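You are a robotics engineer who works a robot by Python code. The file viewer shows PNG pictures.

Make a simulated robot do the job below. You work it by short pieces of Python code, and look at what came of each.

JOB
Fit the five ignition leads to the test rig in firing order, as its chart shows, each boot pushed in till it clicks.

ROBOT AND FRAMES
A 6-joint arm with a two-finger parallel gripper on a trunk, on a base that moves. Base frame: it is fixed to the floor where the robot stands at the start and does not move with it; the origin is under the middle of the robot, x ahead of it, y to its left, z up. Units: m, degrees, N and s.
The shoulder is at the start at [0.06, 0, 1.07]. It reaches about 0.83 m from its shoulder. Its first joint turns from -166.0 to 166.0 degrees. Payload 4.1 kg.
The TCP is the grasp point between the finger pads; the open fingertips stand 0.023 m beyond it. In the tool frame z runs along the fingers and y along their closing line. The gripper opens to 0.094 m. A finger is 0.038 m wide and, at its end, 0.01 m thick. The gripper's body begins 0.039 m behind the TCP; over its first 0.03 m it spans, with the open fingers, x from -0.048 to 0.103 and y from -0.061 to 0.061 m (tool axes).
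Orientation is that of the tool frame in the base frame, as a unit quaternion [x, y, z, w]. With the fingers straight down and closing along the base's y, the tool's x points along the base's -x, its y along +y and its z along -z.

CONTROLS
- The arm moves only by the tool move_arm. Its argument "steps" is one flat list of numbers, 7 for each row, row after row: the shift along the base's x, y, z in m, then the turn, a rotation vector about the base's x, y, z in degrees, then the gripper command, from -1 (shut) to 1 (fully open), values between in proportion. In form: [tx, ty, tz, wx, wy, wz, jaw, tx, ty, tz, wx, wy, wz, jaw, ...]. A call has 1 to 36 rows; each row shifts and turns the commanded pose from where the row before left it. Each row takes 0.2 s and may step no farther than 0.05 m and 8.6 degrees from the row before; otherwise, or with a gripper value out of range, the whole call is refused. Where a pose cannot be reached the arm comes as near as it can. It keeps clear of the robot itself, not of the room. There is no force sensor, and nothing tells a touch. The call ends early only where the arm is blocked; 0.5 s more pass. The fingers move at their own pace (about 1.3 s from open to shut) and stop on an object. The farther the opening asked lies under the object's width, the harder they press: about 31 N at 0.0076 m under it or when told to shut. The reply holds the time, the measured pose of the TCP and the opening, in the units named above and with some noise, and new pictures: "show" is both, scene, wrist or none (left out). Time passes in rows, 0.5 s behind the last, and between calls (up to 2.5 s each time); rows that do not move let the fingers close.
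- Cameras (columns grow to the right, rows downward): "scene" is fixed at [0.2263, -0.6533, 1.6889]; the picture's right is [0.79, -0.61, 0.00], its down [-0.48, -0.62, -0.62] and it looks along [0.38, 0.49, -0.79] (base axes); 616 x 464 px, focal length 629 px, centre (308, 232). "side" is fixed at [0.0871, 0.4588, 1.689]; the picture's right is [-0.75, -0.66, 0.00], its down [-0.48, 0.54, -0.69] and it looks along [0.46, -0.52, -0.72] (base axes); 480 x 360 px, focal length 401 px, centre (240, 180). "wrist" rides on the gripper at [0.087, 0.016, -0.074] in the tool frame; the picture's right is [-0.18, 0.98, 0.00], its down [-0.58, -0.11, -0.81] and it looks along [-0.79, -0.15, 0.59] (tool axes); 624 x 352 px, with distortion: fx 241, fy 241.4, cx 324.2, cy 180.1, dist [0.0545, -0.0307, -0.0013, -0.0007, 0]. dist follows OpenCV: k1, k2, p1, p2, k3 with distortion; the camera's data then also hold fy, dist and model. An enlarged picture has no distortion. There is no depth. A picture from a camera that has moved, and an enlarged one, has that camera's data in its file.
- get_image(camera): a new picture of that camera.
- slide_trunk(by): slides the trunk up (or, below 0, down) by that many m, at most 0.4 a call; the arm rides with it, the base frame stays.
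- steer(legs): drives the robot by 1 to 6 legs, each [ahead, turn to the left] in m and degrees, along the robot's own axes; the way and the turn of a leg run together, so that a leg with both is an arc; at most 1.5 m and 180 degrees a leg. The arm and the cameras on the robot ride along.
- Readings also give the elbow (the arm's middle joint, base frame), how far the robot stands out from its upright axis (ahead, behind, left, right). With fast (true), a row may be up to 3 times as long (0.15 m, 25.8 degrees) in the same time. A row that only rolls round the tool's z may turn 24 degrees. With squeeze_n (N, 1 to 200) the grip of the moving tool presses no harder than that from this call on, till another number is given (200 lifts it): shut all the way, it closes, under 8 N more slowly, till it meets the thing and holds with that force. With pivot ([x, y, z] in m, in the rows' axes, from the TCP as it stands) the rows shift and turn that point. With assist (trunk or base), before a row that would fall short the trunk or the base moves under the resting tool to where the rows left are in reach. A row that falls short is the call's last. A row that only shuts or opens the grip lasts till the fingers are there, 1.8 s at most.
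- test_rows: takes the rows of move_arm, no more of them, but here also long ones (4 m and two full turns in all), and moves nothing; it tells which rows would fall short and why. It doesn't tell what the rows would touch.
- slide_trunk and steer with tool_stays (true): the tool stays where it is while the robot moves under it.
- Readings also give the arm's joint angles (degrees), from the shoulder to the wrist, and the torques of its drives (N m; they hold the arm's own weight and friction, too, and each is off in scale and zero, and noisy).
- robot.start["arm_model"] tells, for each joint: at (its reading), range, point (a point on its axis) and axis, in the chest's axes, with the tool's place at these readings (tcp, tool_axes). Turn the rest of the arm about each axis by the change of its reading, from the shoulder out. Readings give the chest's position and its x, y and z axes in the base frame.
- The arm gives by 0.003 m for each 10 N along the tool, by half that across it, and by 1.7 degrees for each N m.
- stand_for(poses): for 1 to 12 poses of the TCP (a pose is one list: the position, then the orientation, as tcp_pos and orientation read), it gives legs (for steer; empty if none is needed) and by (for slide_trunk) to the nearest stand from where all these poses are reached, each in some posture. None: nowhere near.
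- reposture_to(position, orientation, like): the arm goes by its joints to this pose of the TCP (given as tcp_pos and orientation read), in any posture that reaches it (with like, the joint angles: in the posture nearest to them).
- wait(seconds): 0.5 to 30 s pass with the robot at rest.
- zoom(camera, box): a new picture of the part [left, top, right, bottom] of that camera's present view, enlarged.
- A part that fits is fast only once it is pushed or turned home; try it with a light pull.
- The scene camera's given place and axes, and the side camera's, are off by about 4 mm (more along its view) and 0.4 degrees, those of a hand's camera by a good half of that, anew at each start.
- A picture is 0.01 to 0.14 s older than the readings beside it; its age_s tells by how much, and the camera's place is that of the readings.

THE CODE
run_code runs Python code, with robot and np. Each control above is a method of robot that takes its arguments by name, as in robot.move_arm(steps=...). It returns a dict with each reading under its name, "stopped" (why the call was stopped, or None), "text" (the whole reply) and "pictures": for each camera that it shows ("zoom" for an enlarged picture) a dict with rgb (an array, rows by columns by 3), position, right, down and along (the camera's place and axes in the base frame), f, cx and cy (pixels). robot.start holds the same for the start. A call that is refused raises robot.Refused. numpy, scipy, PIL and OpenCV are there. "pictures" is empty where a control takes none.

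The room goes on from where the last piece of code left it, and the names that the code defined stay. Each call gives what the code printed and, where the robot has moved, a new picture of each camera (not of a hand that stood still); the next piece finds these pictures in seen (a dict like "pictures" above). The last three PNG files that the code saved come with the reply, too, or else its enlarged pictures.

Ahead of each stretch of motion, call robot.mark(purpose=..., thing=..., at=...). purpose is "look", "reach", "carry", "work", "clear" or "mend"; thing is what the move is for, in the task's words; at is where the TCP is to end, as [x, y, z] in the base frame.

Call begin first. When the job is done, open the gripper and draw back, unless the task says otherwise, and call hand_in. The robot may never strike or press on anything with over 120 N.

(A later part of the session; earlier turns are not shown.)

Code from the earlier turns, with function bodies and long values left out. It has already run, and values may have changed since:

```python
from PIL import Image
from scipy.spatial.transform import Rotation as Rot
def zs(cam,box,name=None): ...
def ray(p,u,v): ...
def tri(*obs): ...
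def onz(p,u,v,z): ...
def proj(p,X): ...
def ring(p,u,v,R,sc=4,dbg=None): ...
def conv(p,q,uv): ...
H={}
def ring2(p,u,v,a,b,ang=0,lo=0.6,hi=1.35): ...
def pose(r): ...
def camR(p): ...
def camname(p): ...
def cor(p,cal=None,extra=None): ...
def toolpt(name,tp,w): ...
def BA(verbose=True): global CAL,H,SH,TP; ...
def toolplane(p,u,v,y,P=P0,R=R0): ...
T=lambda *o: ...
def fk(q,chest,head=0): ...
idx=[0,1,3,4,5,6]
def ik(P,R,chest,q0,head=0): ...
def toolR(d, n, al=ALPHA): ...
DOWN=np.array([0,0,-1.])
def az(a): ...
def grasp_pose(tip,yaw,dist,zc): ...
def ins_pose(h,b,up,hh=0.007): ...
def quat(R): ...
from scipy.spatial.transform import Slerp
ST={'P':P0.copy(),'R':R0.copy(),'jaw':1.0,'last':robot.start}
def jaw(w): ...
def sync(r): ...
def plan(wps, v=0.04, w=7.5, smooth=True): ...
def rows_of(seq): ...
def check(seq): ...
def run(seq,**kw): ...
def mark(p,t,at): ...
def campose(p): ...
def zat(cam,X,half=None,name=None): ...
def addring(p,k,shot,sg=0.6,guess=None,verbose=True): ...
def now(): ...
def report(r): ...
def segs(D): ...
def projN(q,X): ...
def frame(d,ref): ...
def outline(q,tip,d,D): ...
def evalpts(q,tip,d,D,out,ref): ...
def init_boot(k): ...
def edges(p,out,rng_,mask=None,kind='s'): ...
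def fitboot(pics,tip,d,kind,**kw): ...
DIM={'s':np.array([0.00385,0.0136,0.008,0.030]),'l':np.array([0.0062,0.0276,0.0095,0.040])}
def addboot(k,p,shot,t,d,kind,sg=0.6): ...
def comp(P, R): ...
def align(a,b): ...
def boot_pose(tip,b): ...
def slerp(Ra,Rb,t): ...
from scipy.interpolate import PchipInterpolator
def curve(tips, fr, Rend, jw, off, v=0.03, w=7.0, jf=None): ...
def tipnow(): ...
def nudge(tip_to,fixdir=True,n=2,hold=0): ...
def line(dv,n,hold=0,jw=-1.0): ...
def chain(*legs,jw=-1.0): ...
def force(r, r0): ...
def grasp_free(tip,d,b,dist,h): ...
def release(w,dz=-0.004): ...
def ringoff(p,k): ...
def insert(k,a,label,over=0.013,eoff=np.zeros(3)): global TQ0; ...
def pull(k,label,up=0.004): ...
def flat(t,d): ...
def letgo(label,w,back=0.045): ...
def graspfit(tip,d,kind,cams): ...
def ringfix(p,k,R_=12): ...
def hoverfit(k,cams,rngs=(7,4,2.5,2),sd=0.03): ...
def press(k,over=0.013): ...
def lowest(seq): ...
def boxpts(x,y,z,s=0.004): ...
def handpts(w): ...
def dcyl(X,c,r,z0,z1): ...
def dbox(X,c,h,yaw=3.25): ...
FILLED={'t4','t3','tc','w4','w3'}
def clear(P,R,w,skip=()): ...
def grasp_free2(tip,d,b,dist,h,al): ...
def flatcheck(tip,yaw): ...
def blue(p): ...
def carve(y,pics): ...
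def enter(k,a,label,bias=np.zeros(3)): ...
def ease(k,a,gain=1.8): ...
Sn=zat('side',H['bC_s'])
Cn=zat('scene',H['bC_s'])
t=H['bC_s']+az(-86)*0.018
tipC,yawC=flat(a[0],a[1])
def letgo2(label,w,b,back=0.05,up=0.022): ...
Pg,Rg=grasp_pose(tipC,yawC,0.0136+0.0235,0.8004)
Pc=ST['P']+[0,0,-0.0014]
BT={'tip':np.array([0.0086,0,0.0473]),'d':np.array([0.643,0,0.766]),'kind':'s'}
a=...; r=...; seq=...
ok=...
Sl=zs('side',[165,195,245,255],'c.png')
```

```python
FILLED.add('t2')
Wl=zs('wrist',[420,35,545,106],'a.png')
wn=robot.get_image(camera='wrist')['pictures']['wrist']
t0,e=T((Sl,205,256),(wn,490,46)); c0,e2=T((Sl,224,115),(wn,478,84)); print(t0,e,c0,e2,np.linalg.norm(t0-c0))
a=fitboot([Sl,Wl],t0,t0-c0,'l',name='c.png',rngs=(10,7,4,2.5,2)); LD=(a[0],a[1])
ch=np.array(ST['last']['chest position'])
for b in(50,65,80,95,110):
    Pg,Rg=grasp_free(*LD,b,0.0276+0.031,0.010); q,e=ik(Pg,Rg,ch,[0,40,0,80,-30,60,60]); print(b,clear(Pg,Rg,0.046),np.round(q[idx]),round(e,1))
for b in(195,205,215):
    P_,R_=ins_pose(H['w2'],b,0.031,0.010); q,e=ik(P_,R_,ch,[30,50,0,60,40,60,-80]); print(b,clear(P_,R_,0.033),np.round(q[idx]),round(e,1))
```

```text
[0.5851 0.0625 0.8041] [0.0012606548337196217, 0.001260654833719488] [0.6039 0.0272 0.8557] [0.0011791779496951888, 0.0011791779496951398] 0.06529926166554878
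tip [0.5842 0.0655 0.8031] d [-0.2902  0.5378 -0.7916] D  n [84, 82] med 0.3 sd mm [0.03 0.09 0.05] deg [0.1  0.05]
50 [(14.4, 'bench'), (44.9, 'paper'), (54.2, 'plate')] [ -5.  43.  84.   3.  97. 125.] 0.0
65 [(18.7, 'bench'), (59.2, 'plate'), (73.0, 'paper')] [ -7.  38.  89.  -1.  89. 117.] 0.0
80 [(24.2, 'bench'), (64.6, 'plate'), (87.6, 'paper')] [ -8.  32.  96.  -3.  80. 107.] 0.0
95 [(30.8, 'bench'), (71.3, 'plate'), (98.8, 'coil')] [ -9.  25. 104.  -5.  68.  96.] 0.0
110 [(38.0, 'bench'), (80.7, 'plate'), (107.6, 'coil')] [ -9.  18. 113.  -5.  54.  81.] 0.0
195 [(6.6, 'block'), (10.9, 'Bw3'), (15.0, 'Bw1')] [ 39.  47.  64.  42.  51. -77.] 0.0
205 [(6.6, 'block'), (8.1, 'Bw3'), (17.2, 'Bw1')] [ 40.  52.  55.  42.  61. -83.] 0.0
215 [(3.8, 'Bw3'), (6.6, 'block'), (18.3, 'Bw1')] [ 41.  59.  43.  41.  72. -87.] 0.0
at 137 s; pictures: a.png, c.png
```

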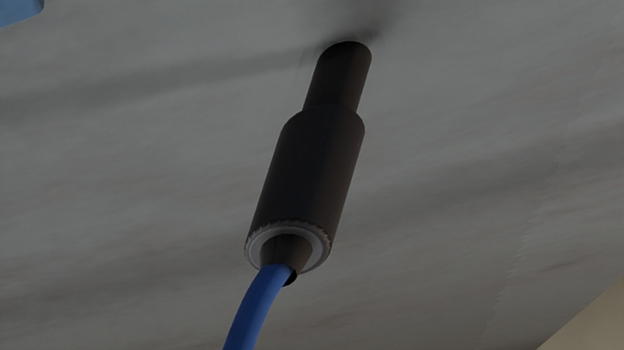

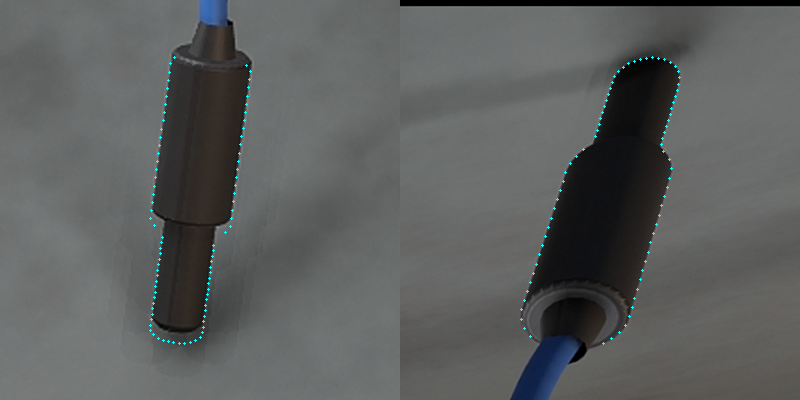

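```python
def curve2(keys,jw,off,v=0.035,w=7.0):
    Rs=[ST['R']]+[k[1] for k in keys]; pts=np.array([ST['P']+ST['R']@off]+[np.array(k[0],float) for k in keys])
    ang=np.array([np.degrees(Rot.from_matrix(Rs[i+1]@Rs[i].T).magnitude()) for i in range(len(keys))])
    cost=np.maximum(np.maximum(np.linalg.norm(np.diff(pts,axis=0),axis=1)/v,ang/w),0.8); u=np.r_[0,np.cumsum(cost)]
    fp=PchipInterpolator(u,pts); sl=Slerp(u,Rot.from_matrix(np.array(Rs))); n=int(np.ceil(u[-1]))
    while True:
        seq=[]
        for x in np.linspace(0,u[-1],n+1)[1:]:
            R=sl(min(x,u[-1])).as_matrix(); seq.append((fp(x)-R@off,R,jw))
        rw=np.array(rows_of(seq)).reshape(-1,7)
        if np.linalg.norm(rw[:,:3],axis=1).max()<0.047 and np.linalg.norm(rw[:,3:6],axis=1).max()<8.4: return seq
        n+=1
bG=68
Pg,Rg=grasp_free(*LD,bG,0.0276+0.031,0.010); mv=-(Rg@np.array([-np.sin(np.radians(50)),0,np.cos(np.radians(50))])); Pp=Pg-Rg[:,2]*0.025+mv*0.022; print(Pg,Pp)
r=letgo2('short boot in distributor tower 2',0.028,250,back=0.04,up=0.03)
Rmid=toolR(DOWN,-az(160),75)
keys=[([0.585,-0.255,0.975],slerp(ST['R'],Rmid,0.4)),([0.515,-0.10,0.975],Rmid),([0.535,0.065,0.945],slerp(Rmid,Rg,0.7)),(Pp,Rg)]
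seq=curve2(keys,jaw(0.046),np.zeros(3),v=0.04,w=8.0); check(seq)
c_=np.array([H['t2']+[0,0,0.04],H['t2']+[-0.003,0.008,0.075],H['t2']+[-0.015,0.04,0.095],H['t2']+[-0.035,0.09,0.09],H['t2']+[-0.055,0.15,0.06],H['t2']+[-0.07,0.19,0.02],LD[0]-LD[1]*0.10,LD[0]-LD[1]*0.07,LD[0]-LD[1]*0.04])
out=[]
for p,R_,j in seq: X=p+handpts(0.046)@R_.T; out.append((clear(p,R_,0.046)[0][0],round(1e3*min(np.linalg.norm(X-c,axis=1).min() for c in c_))))
print(out); print(robot.test_rows(steps=rows_of(seq))['text'])
```

```text
[0.613  0.0462 0.8603] [0.6387 0.0655 0.8882]
t 138.5 stop None tcp [ 0.6738 -0.2771  0.9597] err mm [ 0.3 -0.4  0.1] rot [-0.07  0.05 -0.13] w 0.0277 q [41.9, 42.9, 0.0, 63.6, 36.7, 90.6, -117.1] tq [0.16, -13.52, 0.02, -7.43, 0.52, 0.3, -0.03] chest [0.1494, 0.0003, 0.9523]
   cam-pose [ 0.6753 -0.2766  0.9578] err mm [ 1.77  0.14 -1.82] rot [0.07 0.05 0.02]
rows 24 max dq 18.2 max err 0.0 min pitch 47 end q [ -9.  39.   0.  81.  -0.  95. 116.]
[(40.6, 47), (50.2, 57), (61.4, 68), (73.0, 80), (83.9, 91), (93.8, 101), (104.8, 108), (118.2, 107), (132.6, 109), (143.0, 102), (146.8, 96), (147.7, 93), (146.2, 88), (143.6, 80), (140.0, 78), (135.6, 80), (130.4, 78), (124.5, 76), (117.9, 75), (110.9, 72), (101.8, 63), (86.8, 41), (67.9, 23), (47.6, 37)]
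every row is in reach
at 138 s; pictures: scene, wrist, side
```

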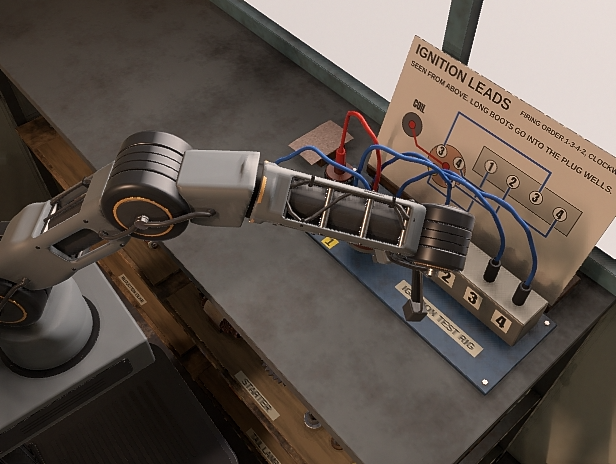

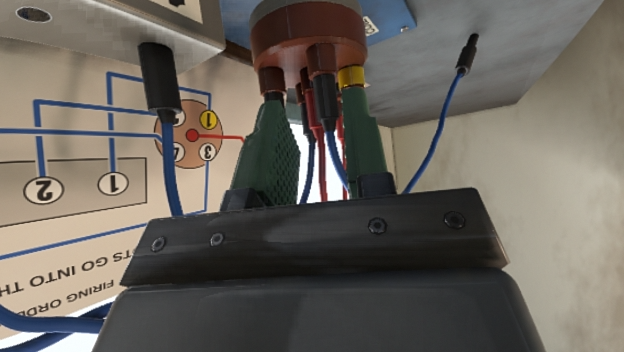

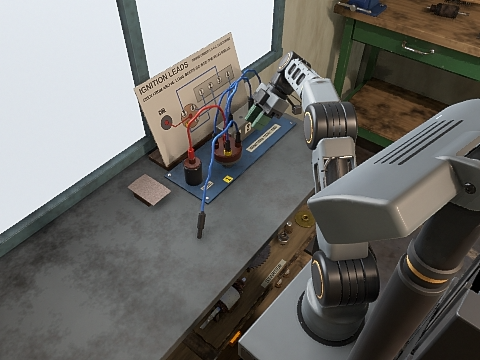

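```python
keys=[([0.585,-0.255,0.975],slerp(ST['R'],Rmid,0.4)),([0.52,-0.10,0.975],Rmid),([0.545,0.06,0.96],slerp(Rmid,Rg,0.65)),([0.625,0.08,0.925],slerp(Rmid,Rg,0.95)),(Pp,Rg)]
seq=curve2(keys,jaw(0.046),np.zeros(3),v=0.04,w=8.0); check(seq)
out=[]
for p,R_,j in seq: X=p+handpts(0.046)@R_.T; out.append(round(1e3*min(np.linalg.norm(X-c,axis=1).min() for c in c_)))
print(out)
assert min(out)>28
mark('reach','long boot of the fourth blue ignition lead',Pp)
r=run(seq)
m=LD[0]-LD[1]*0.035
Wl=zat('wrist',m,half=135,name='a.png'); Cl2=zat('scene',m,name='b.png')
a=fitboot([Wl,Cl2],*LD,'l',name='c.png',rngs=(14,10,7,4,2.5,2))
```

```text
rows 24 max dq 18.6 max err 0.0 min pitch 47 end q [ -9.  39.   0.  81.  -0.  95. 116.]
[47, 57, 69, 81, 92, 101, 106, 105, 105, 96, 91, 87, 81, 74, 72, 74, 74, 72, 71, 66, 55, 48, 47, 37]
t 143.7 stop None tcp [0.6402 0.0647 0.887 ] err mm [ 1.5 -0.8 -1.2] rot [ 0.07  0.23 -0.07] w 0.046 q [-8.7, 39.7, 0.0, 80.3, 0.0, 94.9, 116.0] tq [-0.26, -12.03, -0.17, -6.06, -0.03, 0.69, -0.03] chest [0.1491, 0.0002, 0.9516]
   cam-pose [0.642  0.0651 0.8866] err mm [ 3.29 -0.43 -1.61] rot [0.14 0.26 0.03]
tip [0.5864 0.0624 0.8035] d [-0.2927  0.5421 -0.7877] D  n [92, 79] med 0.5 sd mm [0.05 0.05 0.05] deg [0.08 0.1 ]
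at 144 s; pictures: scene, wrist, side, a.png, b.png, c.png
```

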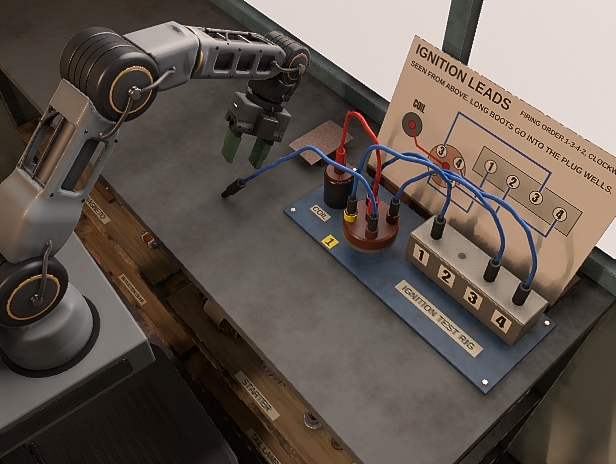

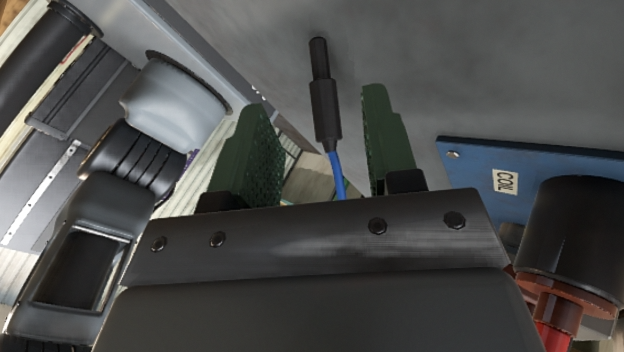

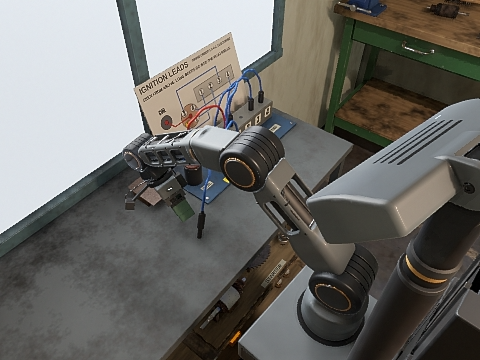

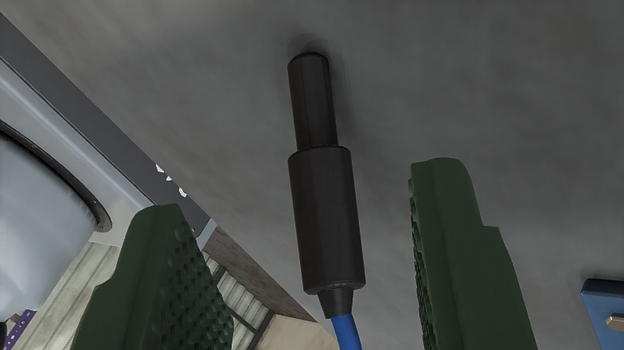

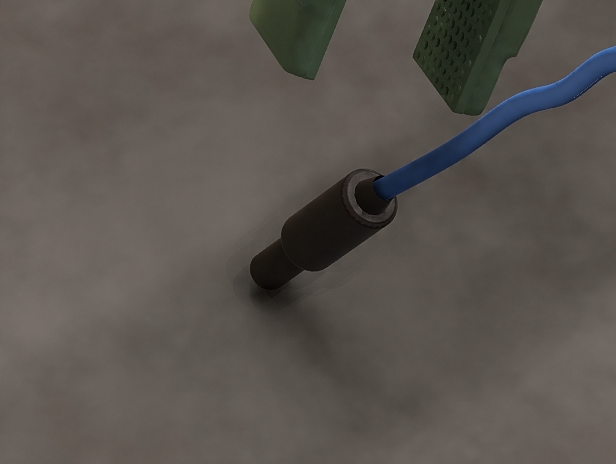

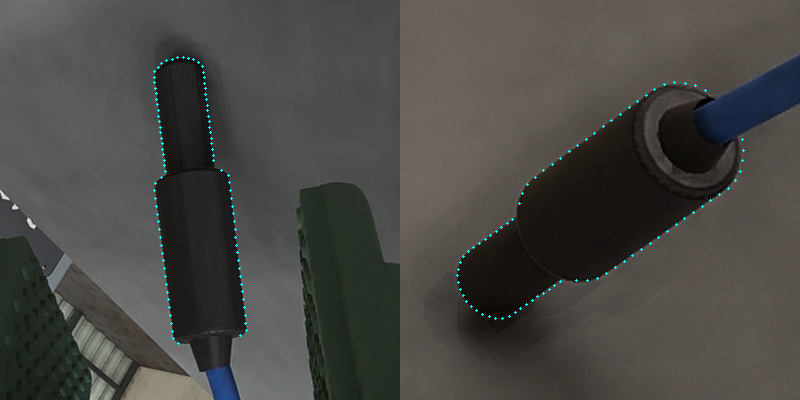

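```python
Sl2=zat('side',m); a=fitboot([Cl2,Sl2],a[0],a[1],'l',rngs=(4,2.5,2)); LD=(a[0],a[1])
Pg,Rg=grasp_free(*LD,bG,0.0276+0.031,0.010); P,R=now(); Pc=Pg-0.5*(P-ST['P'])
mark('reach','long boot of the fourth blue ignition lead',Pg)
seq=plan([(Pc,Rg,jaw(0.046),0.015)]); seq+=[(Pc,Rg,-1.0)]
r=run(seq)
P,R=now(); t_=R.T@(LD[0]-P); d_=R.T@LD[1]; print(t_,d_); t_[1]=0.0; d_[1]=0.0; BT={'tip':t_,'d':d_/np.linalg.norm(d_),'kind':'l'}
Rb=lambda b: boot_pose([0,0,0],b)[1]
tgt=H['w2']+[0,0,0.007]; Pe,Re=boot_pose(tgt,198)
keys=[([0.583,0.045,0.835],slerp(ST['R'],Rb(110),0.2)),([0.54,-0.09,0.87],Rb(110)),([0.535,-0.27,0.88],Rb(150)),([0.635,-0.365,0.887],Rb(185)),([0.745,-0.35,0.889],Re),(tgt+[-0.008,-0.003,0.004],Re),(tgt+[0,0,0.001],Re),(tgt,Re)]
seq=curve2(keys,-1.0,BT['tip'],v=0.03); check(seq); print([clear(p,R_,0.018)[0] for p,R_,j in seq]); print(robot.test_rows(steps=rows_of(seq[:36]))['text'])
```

```text
tip [0.5865 0.063  0.8028] d [-0.287   0.5429 -0.7892] D  n [80, 90] med 0.42 sd mm [0.06 0.05 0.08] deg [0.06 0.1 ]
t 145.6 stop None tcp [0.6149 0.0436 0.8598] err mm [ 1.4  0.1 -0.9] rot [ 0.08 -0.02 -0.1 ] w 0.0165 q [-6.7, 37.2, 0.0, 89.8, -0.8, 87.5, 114.3] tq [-0.12, -10.88, -0.38, -6.23, 0.06, 0.7, -0.03] chest [0.1492, 0.0001, 0.9516]
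   cam-pose [0.6161 0.0441 0.8585] err mm [ 2.6   0.61 -2.17] rot [ 0.13 -0.04  0.02]
[ 0.0249 -0.0012  0.061 ] [0.6414 0.0009 0.7672]
rows 27 max dq 50.5 max err 0.0 min pitch 10 end q [ 40.  47.   0.  59.  40.  57. -75.]
[(49.5, 'bench'), (64.3, 'bench'), (73.8, 'bench'), (81.7, 'bench'), (88.3, 'bench'), (93.6, 'bench'), (97.7, 'bench'), (100.8, 'bench'), (103.1, 'bench'), (105.2, 'bench'), (107.0, 'bench'), (108.6, 'bench'), (110.0, 'bench'), (111.3, 'bench'), (112.7, 'bench'), (114.3, 'bench'), (115.8, 'bench'), (117.3, 'bench'), (118.7, 'bench'), (119.7, 'bench'), (116.5, 'plate'), (89.5, 'Bw3'), (61.0, 'Bw3'), (38.8, 'Bw3'), (26.2, 'Bw3'), (24.7, 'Bw3'), (24.8, 'Bw3')]
every row is in reach
at 146 s; pictures: scene, wrist, side, 546_zoom.png
```

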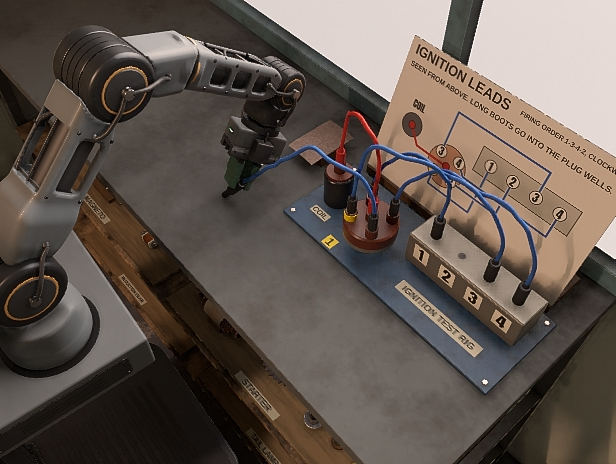

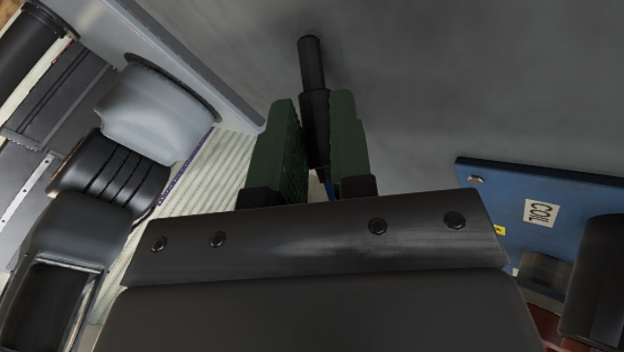

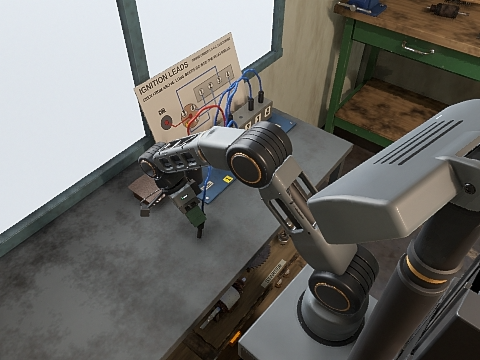

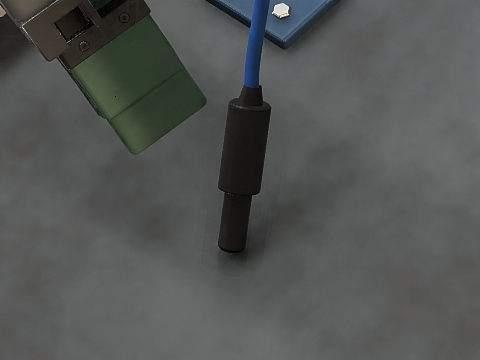

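```python
Rt=lambda b,al: toolR(DOWN,-az(b),al)
keys=[([0.583,0.045,0.835],slerp(ST['R'],Rt(110,75),0.2)),([0.53,-0.08,0.87],Rt(110,75)),([0.52,-0.265,0.88],Rt(155,75)),([0.63,-0.365,0.887],Rt(188,60)),([0.745,-0.35,0.889],Re),(tgt+[-0.008,-0.003,0.004],Re),(tgt+[0,0,0.001],Re),(tgt,Re)]
seq=curve2(keys,-1.0,BT['tip'],v=0.03); me=check(seq); print(min(clear(p,R_,0.018)[0] for p,R_,j in seq))
assert me<0.1 and 0.015<r['grip_width']<0.0195
mark('carry','long boot of the fourth blue ignition lead to plug well 2',Pe)
r=run(seq); TQ0=r['joint torques']
a,pics=hoverfit('w2',['side'],rngs=(12,7,4,2.5,2))
```

```text
rows 26 max dq 15.4 max err 0.0 min pitch 43 end q [ 40.  47.   0.  59.  40.  57. -75.]
(24.7, 'Bw3')
t 151.2 stop None tcp [ 0.7699 -0.3403  0.9431] err mm [ 1.2 -0.1 -1.8] rot [0.01 0.13 0.12] w 0.0168 q [39.6, 47.4, 0.0, 58.4, 39.8, 57.4, -74.8] tq [0.19, -14.02, -0.06, -8.12, 0.59, -0.11, 0.04] chest [0.1493, -0.0, 0.9516]
   cam-pose [ 0.7704 -0.3421  0.9437] err mm [ 1.64 -1.99 -1.2 ] rot [-0.05  0.27  0.13]
wrist ring score 55.7 px [-0.   6.2] mm [-0.03 -0.14  1.08]
side ring score 34.7 px [-0. -0.] mm [0. 0. 0.]
tip [ 0.7895 -0.3366  0.8804] d [ 0.0058 -0.0144 -0.9999] D  n [56, 57] med 0.52 sd mm [0.09 0.05 0.06] deg [0.11 0.18]
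in hand [ 0.0244 -0.0008  0.0606] [ 0.6368 -0.0161  0.7708] was [0.0249 0.     0.061 ] [0.6414 0.     0.7672]
offset mm [ 1.7066 -2.6422  5.2456] dir [ 0.0058 -0.0144 -0.9999]
at 151 s; pictures: scene, wrist, side, a.png, b.png, c.png
```

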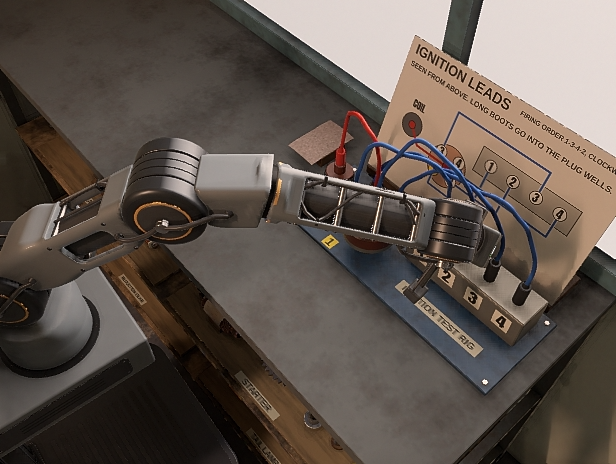

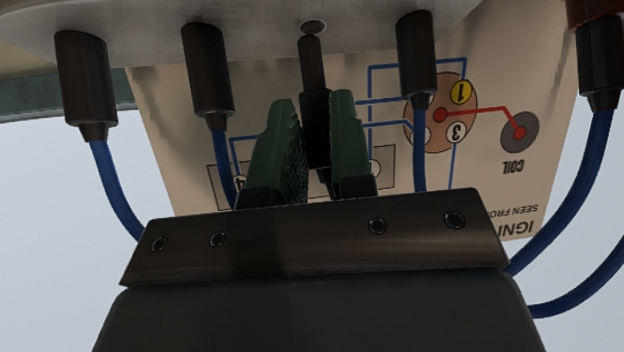

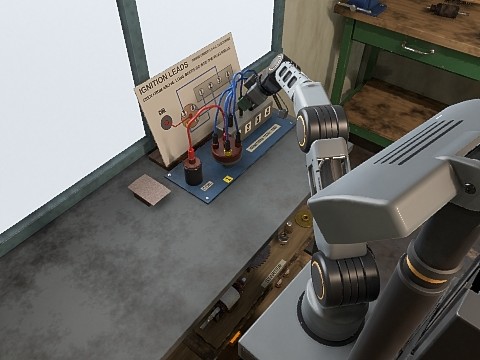

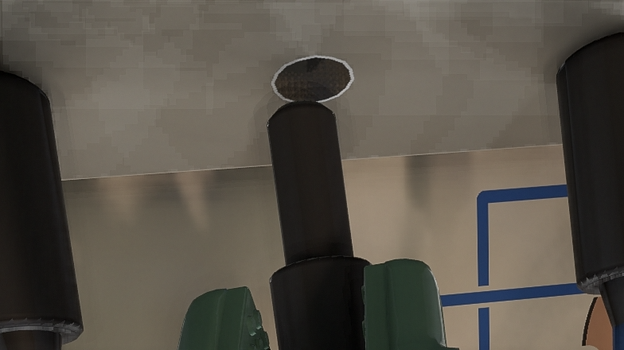

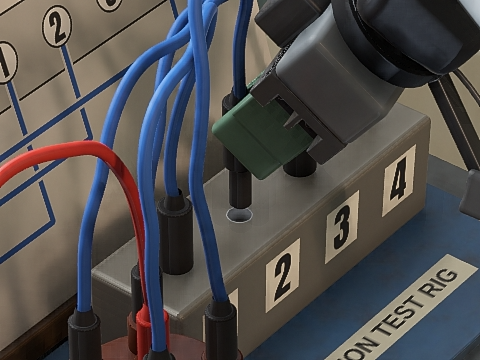

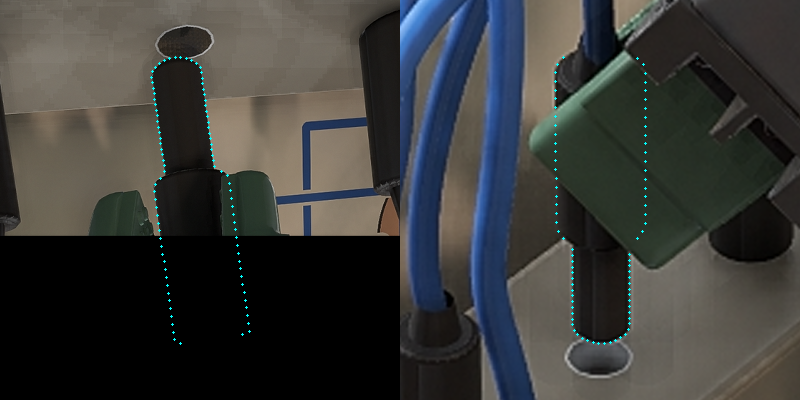

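```python
ST['P'],ST['R']=now(); P,R=now(); BT['tip']=R.T@(a[0]-P); BT['d']=R.T@a[1]
mark('work','push the long boot into plug well 2',H['w2']+[0,0,-0.028]-R@BT['tip'])
r=run(nudge(H['w2']+[0,0,0.0025],fixdir=False,n=1)); TQ0=r['joint torques']
a,pics=hoverfit('w2',['side'],rngs=(7,4,2.5,2))
```

```text
t 151.7 stop None tcp [ 0.7672 -0.3383  0.9413] err mm [-1.5  1.2  0.3] rot [ 0.06 -0.14 -0.01] w 0.0168 q [39.4, 46.7, 0.0, 60.0, 40.2, 56.7, -75.3] tq [-0.39, -14.58, -0.18, -8.23, 0.46, -0.29, -0.02] chest [0.1493, 0.0001, 0.9516]
   cam-pose [ 0.7689 -0.3391  0.941 ] err mm [0.24 0.39 0.03] rot [ 0.09 -0.13 -0.09]
wrist ring score 54.8 px [-2.8  3.8] mm [ 0.06 -0.57  0.61]
side ring score 23.1 px [-0.   0.2] mm [-0.05  0.06 -0.08]
tip [ 0.7878 -0.3331  0.8784] d [ 0.009  -0.014  -0.9999] D  n [55, 53] med 0.72 sd mm [0.1  0.05 0.07] deg [0.12 0.21]
in hand [ 0.0245 -0.0008  0.0602] [ 0.6363 -0.0175  0.7712] was [ 0.025  -0.0007  0.0614] [ 0.6368 -0.0161  0.7708]
offset mm [0.0229 0.835  3.2537] dir [ 0.009  -0.014  -0.9999]
at 152 s; pictures: scene, wrist, side, a.png, b.png, c.png
```

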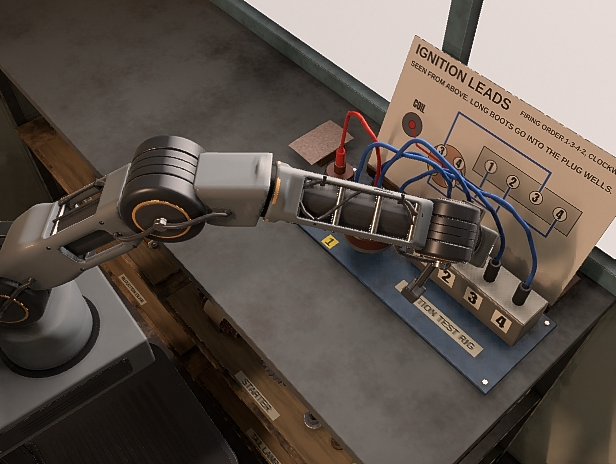

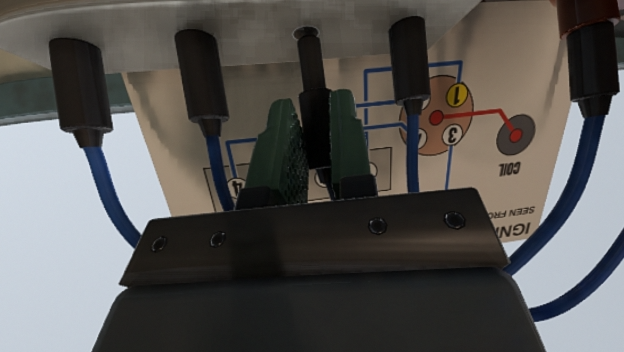

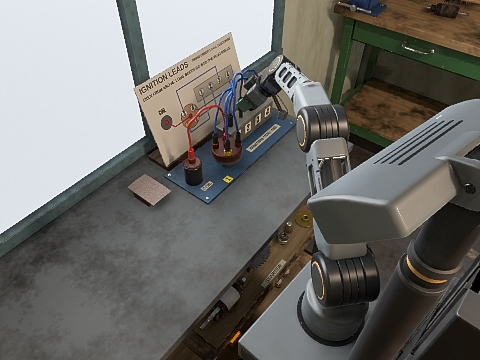

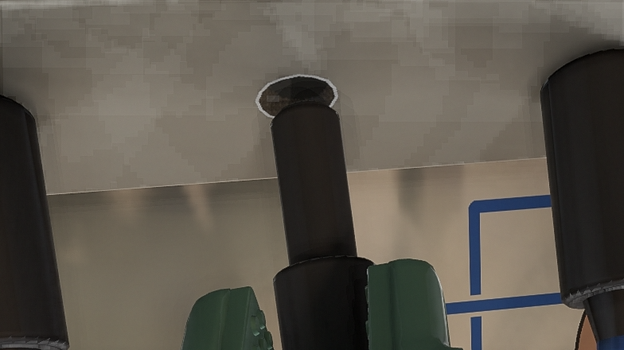

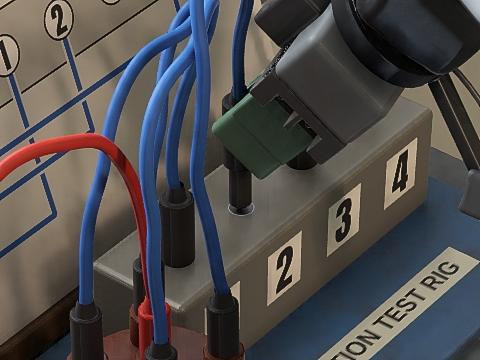

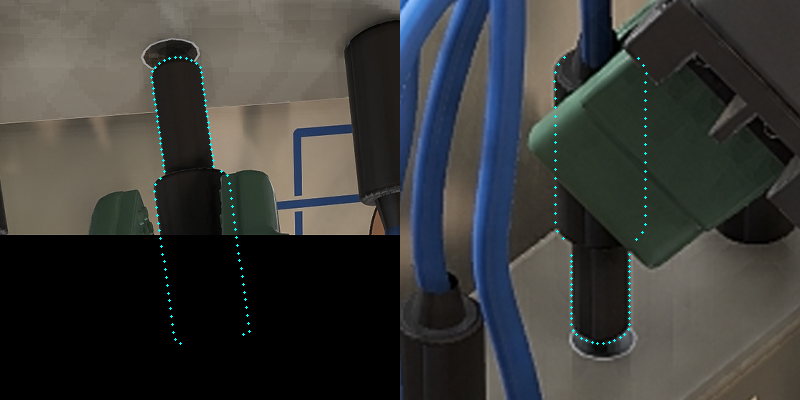

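```python
ok=enter('w2',a,'push the long boot into plug well 2',bias=np.array([0,0.0004,0]))
if ok: ok=press('w2'); print(ok)
if ok: pull('w2','light pull on the boot in plug well 2',up=0.0045)
else: a,pics=hoverfit('w2',['side'],rngs=(7,4,2.5,2))
```

```text
t 152.7 stop None tcp [ 0.7674 -0.3385  0.9361] err mm [-1.3  1.4  4.9] rot [-0.13 -0.32 -0.07] w 0.0168 q [39.5, 47.0, 0.0, 60.7, 40.9, 55.8, -76.4] tq [0.08, -10.91, -0.16, -5.37, 0.19, -0.14, -0.02] chest [0.1488, 0.0002, 0.9517]
   cam-pose [ 0.7686 -0.3386  0.9316] err mm [-0.08  1.35  0.4 ] rot [0.01 0.05 0.03]
entered [-0.5273  1.3094 -6.1899] [-1.3204  0.1135 -5.6011]
t 154.5 stop None tcp [ 0.7664 -0.3397  0.9099] err mm [-2.3  0.2 12.9] rot [-0.15 -1.02 -0.38] w 0.0169 q [39.6, 48.4, 0.0, 63.0, 43.3, 52.8, -79.9] tq [0.17, -3.82, -0.33, 0.03, -1.18, 0.27, -0.07] chest [0.1483, -0.0001, 0.9534]
   cam-pose [ 0.7666 -0.3389  0.91  ] err mm [-2.08  1.06 12.94] rot [ 0.03 -1.17 -0.22]
pressed [ -1.1758   0.9615 -27.4618] [ -4.1104   1.4312 -16.1284]
True
t 155.6 stop None tcp [ 0.7682 -0.3376  0.91  ] err mm [-0.5  2.3 -4.5] rot [-0.27  0.17 -0.23] w 0.0169 q [39.4, 48.2, 0.0, 62.5, 41.5, 53.5, -78.2] tq [-1.59, -17.53, -0.22, -10.32, 1.13, 0.65, 0.06] chest [0.1504, -0.0014, 0.9516]
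   cam-pose [ 0.7683 -0.3383  0.9106] err mm [-0.34  1.66 -3.94] rot [-0.2   0.2  -0.11]
pulled [ -0.9321   1.3554 -27.3225] [-0.3152  2.3682  5.1951]
at 156 s; pictures: scene, wrist, side, a.png, b.png
```

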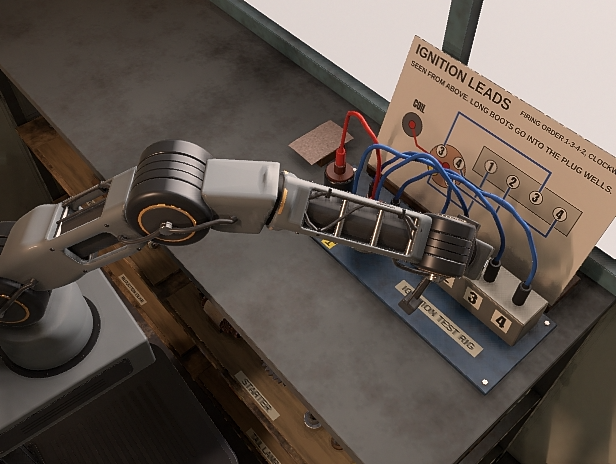

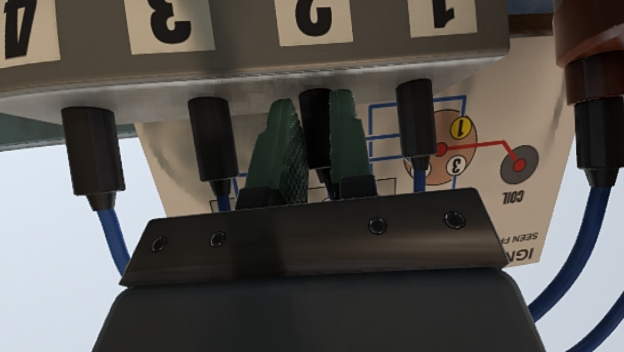

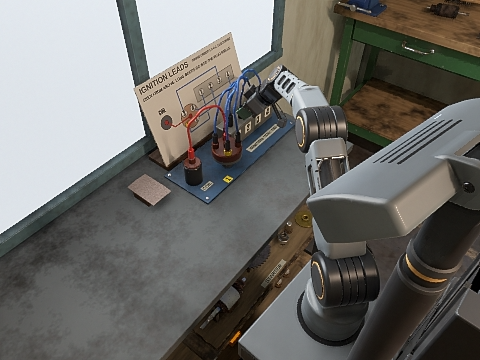

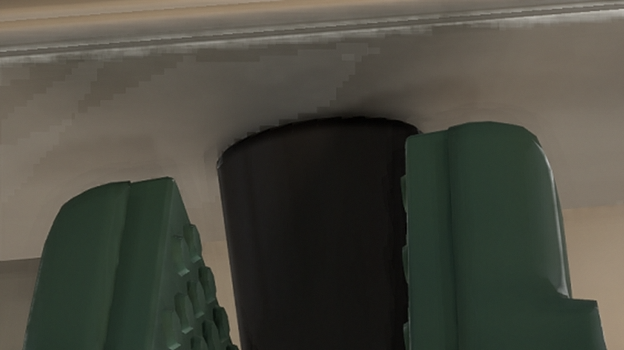

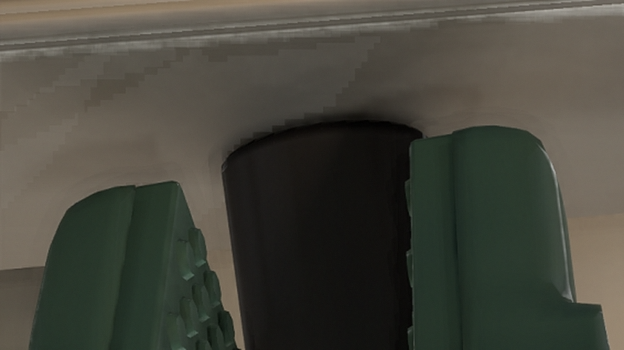

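```python
P_=ST['P']+[0,0,-0.004]; Pend=P_+az(198)*0.2+[0,0,0.07]; mark('clear','long boot in plug well 2',Pend)
seq=release(0.032)+[(P_+az(198)*s_+[0,0,u_],ST['R'],j_) for s_,u_,j_ in((0.012,0.005,jaw(0.032)),(0.045,0.018,jaw(0.032)),(0.085,0.032,jaw(0.032)),(0.125,0.046,1.0),(0.165,0.059,1.0),(0.19,0.067,1.0),(0.2,0.07,1.0))]
check(seq); r=run(seq)
for k in('coil','tc','t1','t2','t3','t4','w1','w2','w3','w4'):
    kind='l' if k[0]=='w' else 's'; L=DIM[kind][1]; t0=H[k]+[0,0,-L]
    pics=[zat(c,H[k]+[0,0,0.015]) for c in('scene','side')]
    a=fitboot(pics,t0,DOWN,kind,masks=[lambda o:o[0]==1]*2,rngs=(5,3,2),sd=0.03,sp=0.003,verbose=False,name=f'f_{k}.png'); print(k,'shoulder above mouth mm',np.round((a[0]-a[1]*L-H[k])*1e3,1),'tilt',np.round(np.degrees(np.arccos(-a[1][2])),1))
ims=[np.array(Image.open(f'f_{k}.png').resize((500,250))) for k in('coil','tc','t1','t2','t3','t4','w1','w2','w3','w4')]
Image.fromarray(np.vstack([np.hstack(ims[i:i+2]) for i in range(0,10,2)])).save('c.png')
Ca=zs('scene',[305,100,565,320],'a.png'); Sa=zs('side',[165,55,305,195],'b.png')
```

```text
rows 9 max dq 5.3 max err 0.0 min pitch 54 end q [ 59.  29.   0.  83.  43.  65. -95.]
t 158.3 stop None tcp [ 0.5778 -0.4003  0.981 ] err mm [-0.6  1.4  0.5] rot [ 0.14 -0.39 -0.11] w 0.094 q [59.0, 28.6, 0.0, 83.3, 43.7, 65.4, -95.2] tq [0.18, -11.27, -0.13, -7.52, 0.49, 0.1, -0.04] chest [0.15, -0.0004, 0.9527]
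   cam-pose [ 0.5794 -0.4004  0.9795] err mm [ 0.99  1.31 -1.05] rot [ 0.27 -0.32  0.15]
coil shoulder above mouth mm [ 0.1  0.1 -0.3] tilt 0.7
tc shoulder above mouth mm [ 0.2  0.2 -0.4] tilt 0.3
t1 shoulder above mouth mm [0.2 0.1 0.3] tilt 0.4
t2 shoulder above mouth mm [ 0.2  0.2 -0. ] tilt 1.0
t3 shoulder above mouth mm [ 0.1 -0.2 -0.6] tilt 0.8
t4 shoulder above mouth mm [-0.1 -0.2 -0.5] tilt 1.1
w1 shoulder above mouth mm [ 0.3  0.2 -0.8] tilt 0.3
w2 shoulder above mouth mm [ 0.   0.2 -0.6] tilt 0.6
w3 shoulder above mouth mm [ 0.2  0.2 -0.4] tilt 0.5
w4 shoulder above mouth mm [ 0.2 -0.1 -0.6] tilt 0.4
at 158 s; pictures: scene, wrist, side, c.png, a.png, b.png
```

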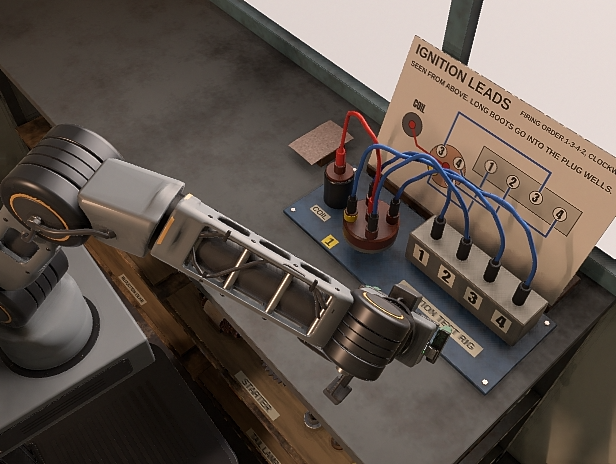

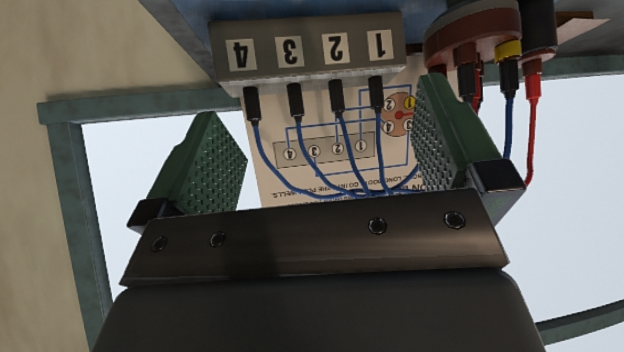

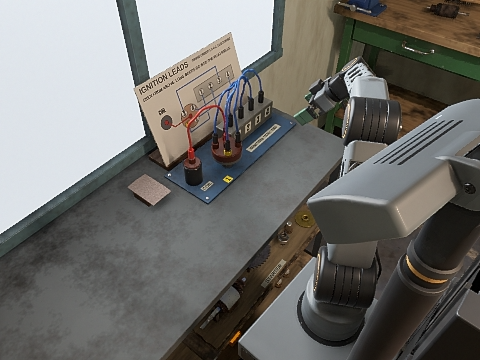

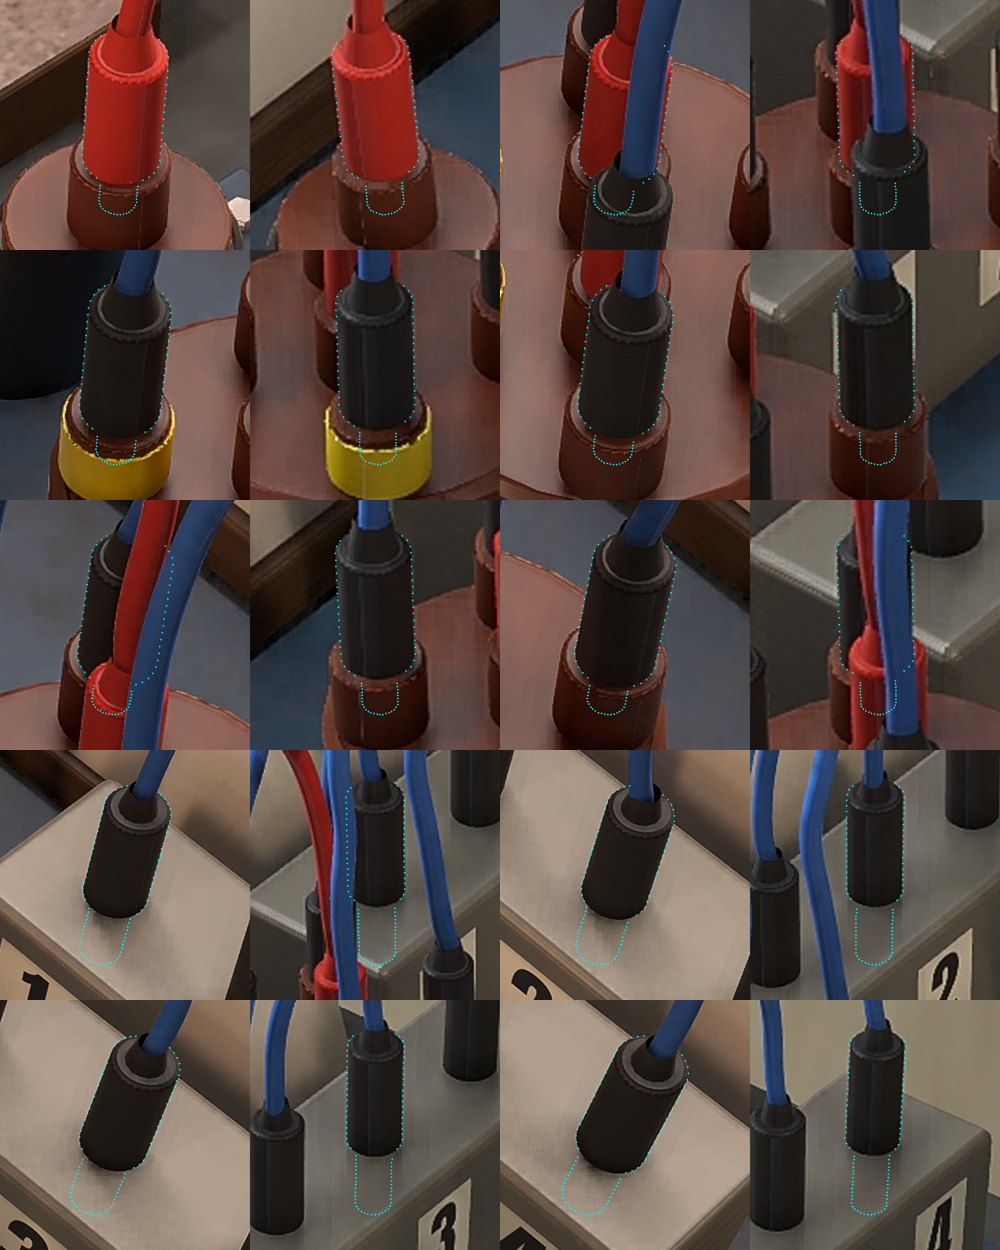

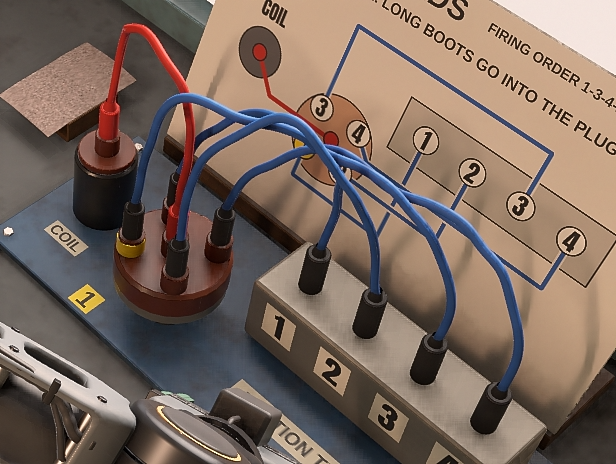

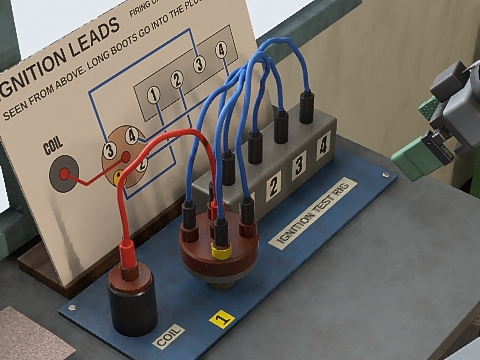

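Request:
hand_in()

```text
Handed in.
```

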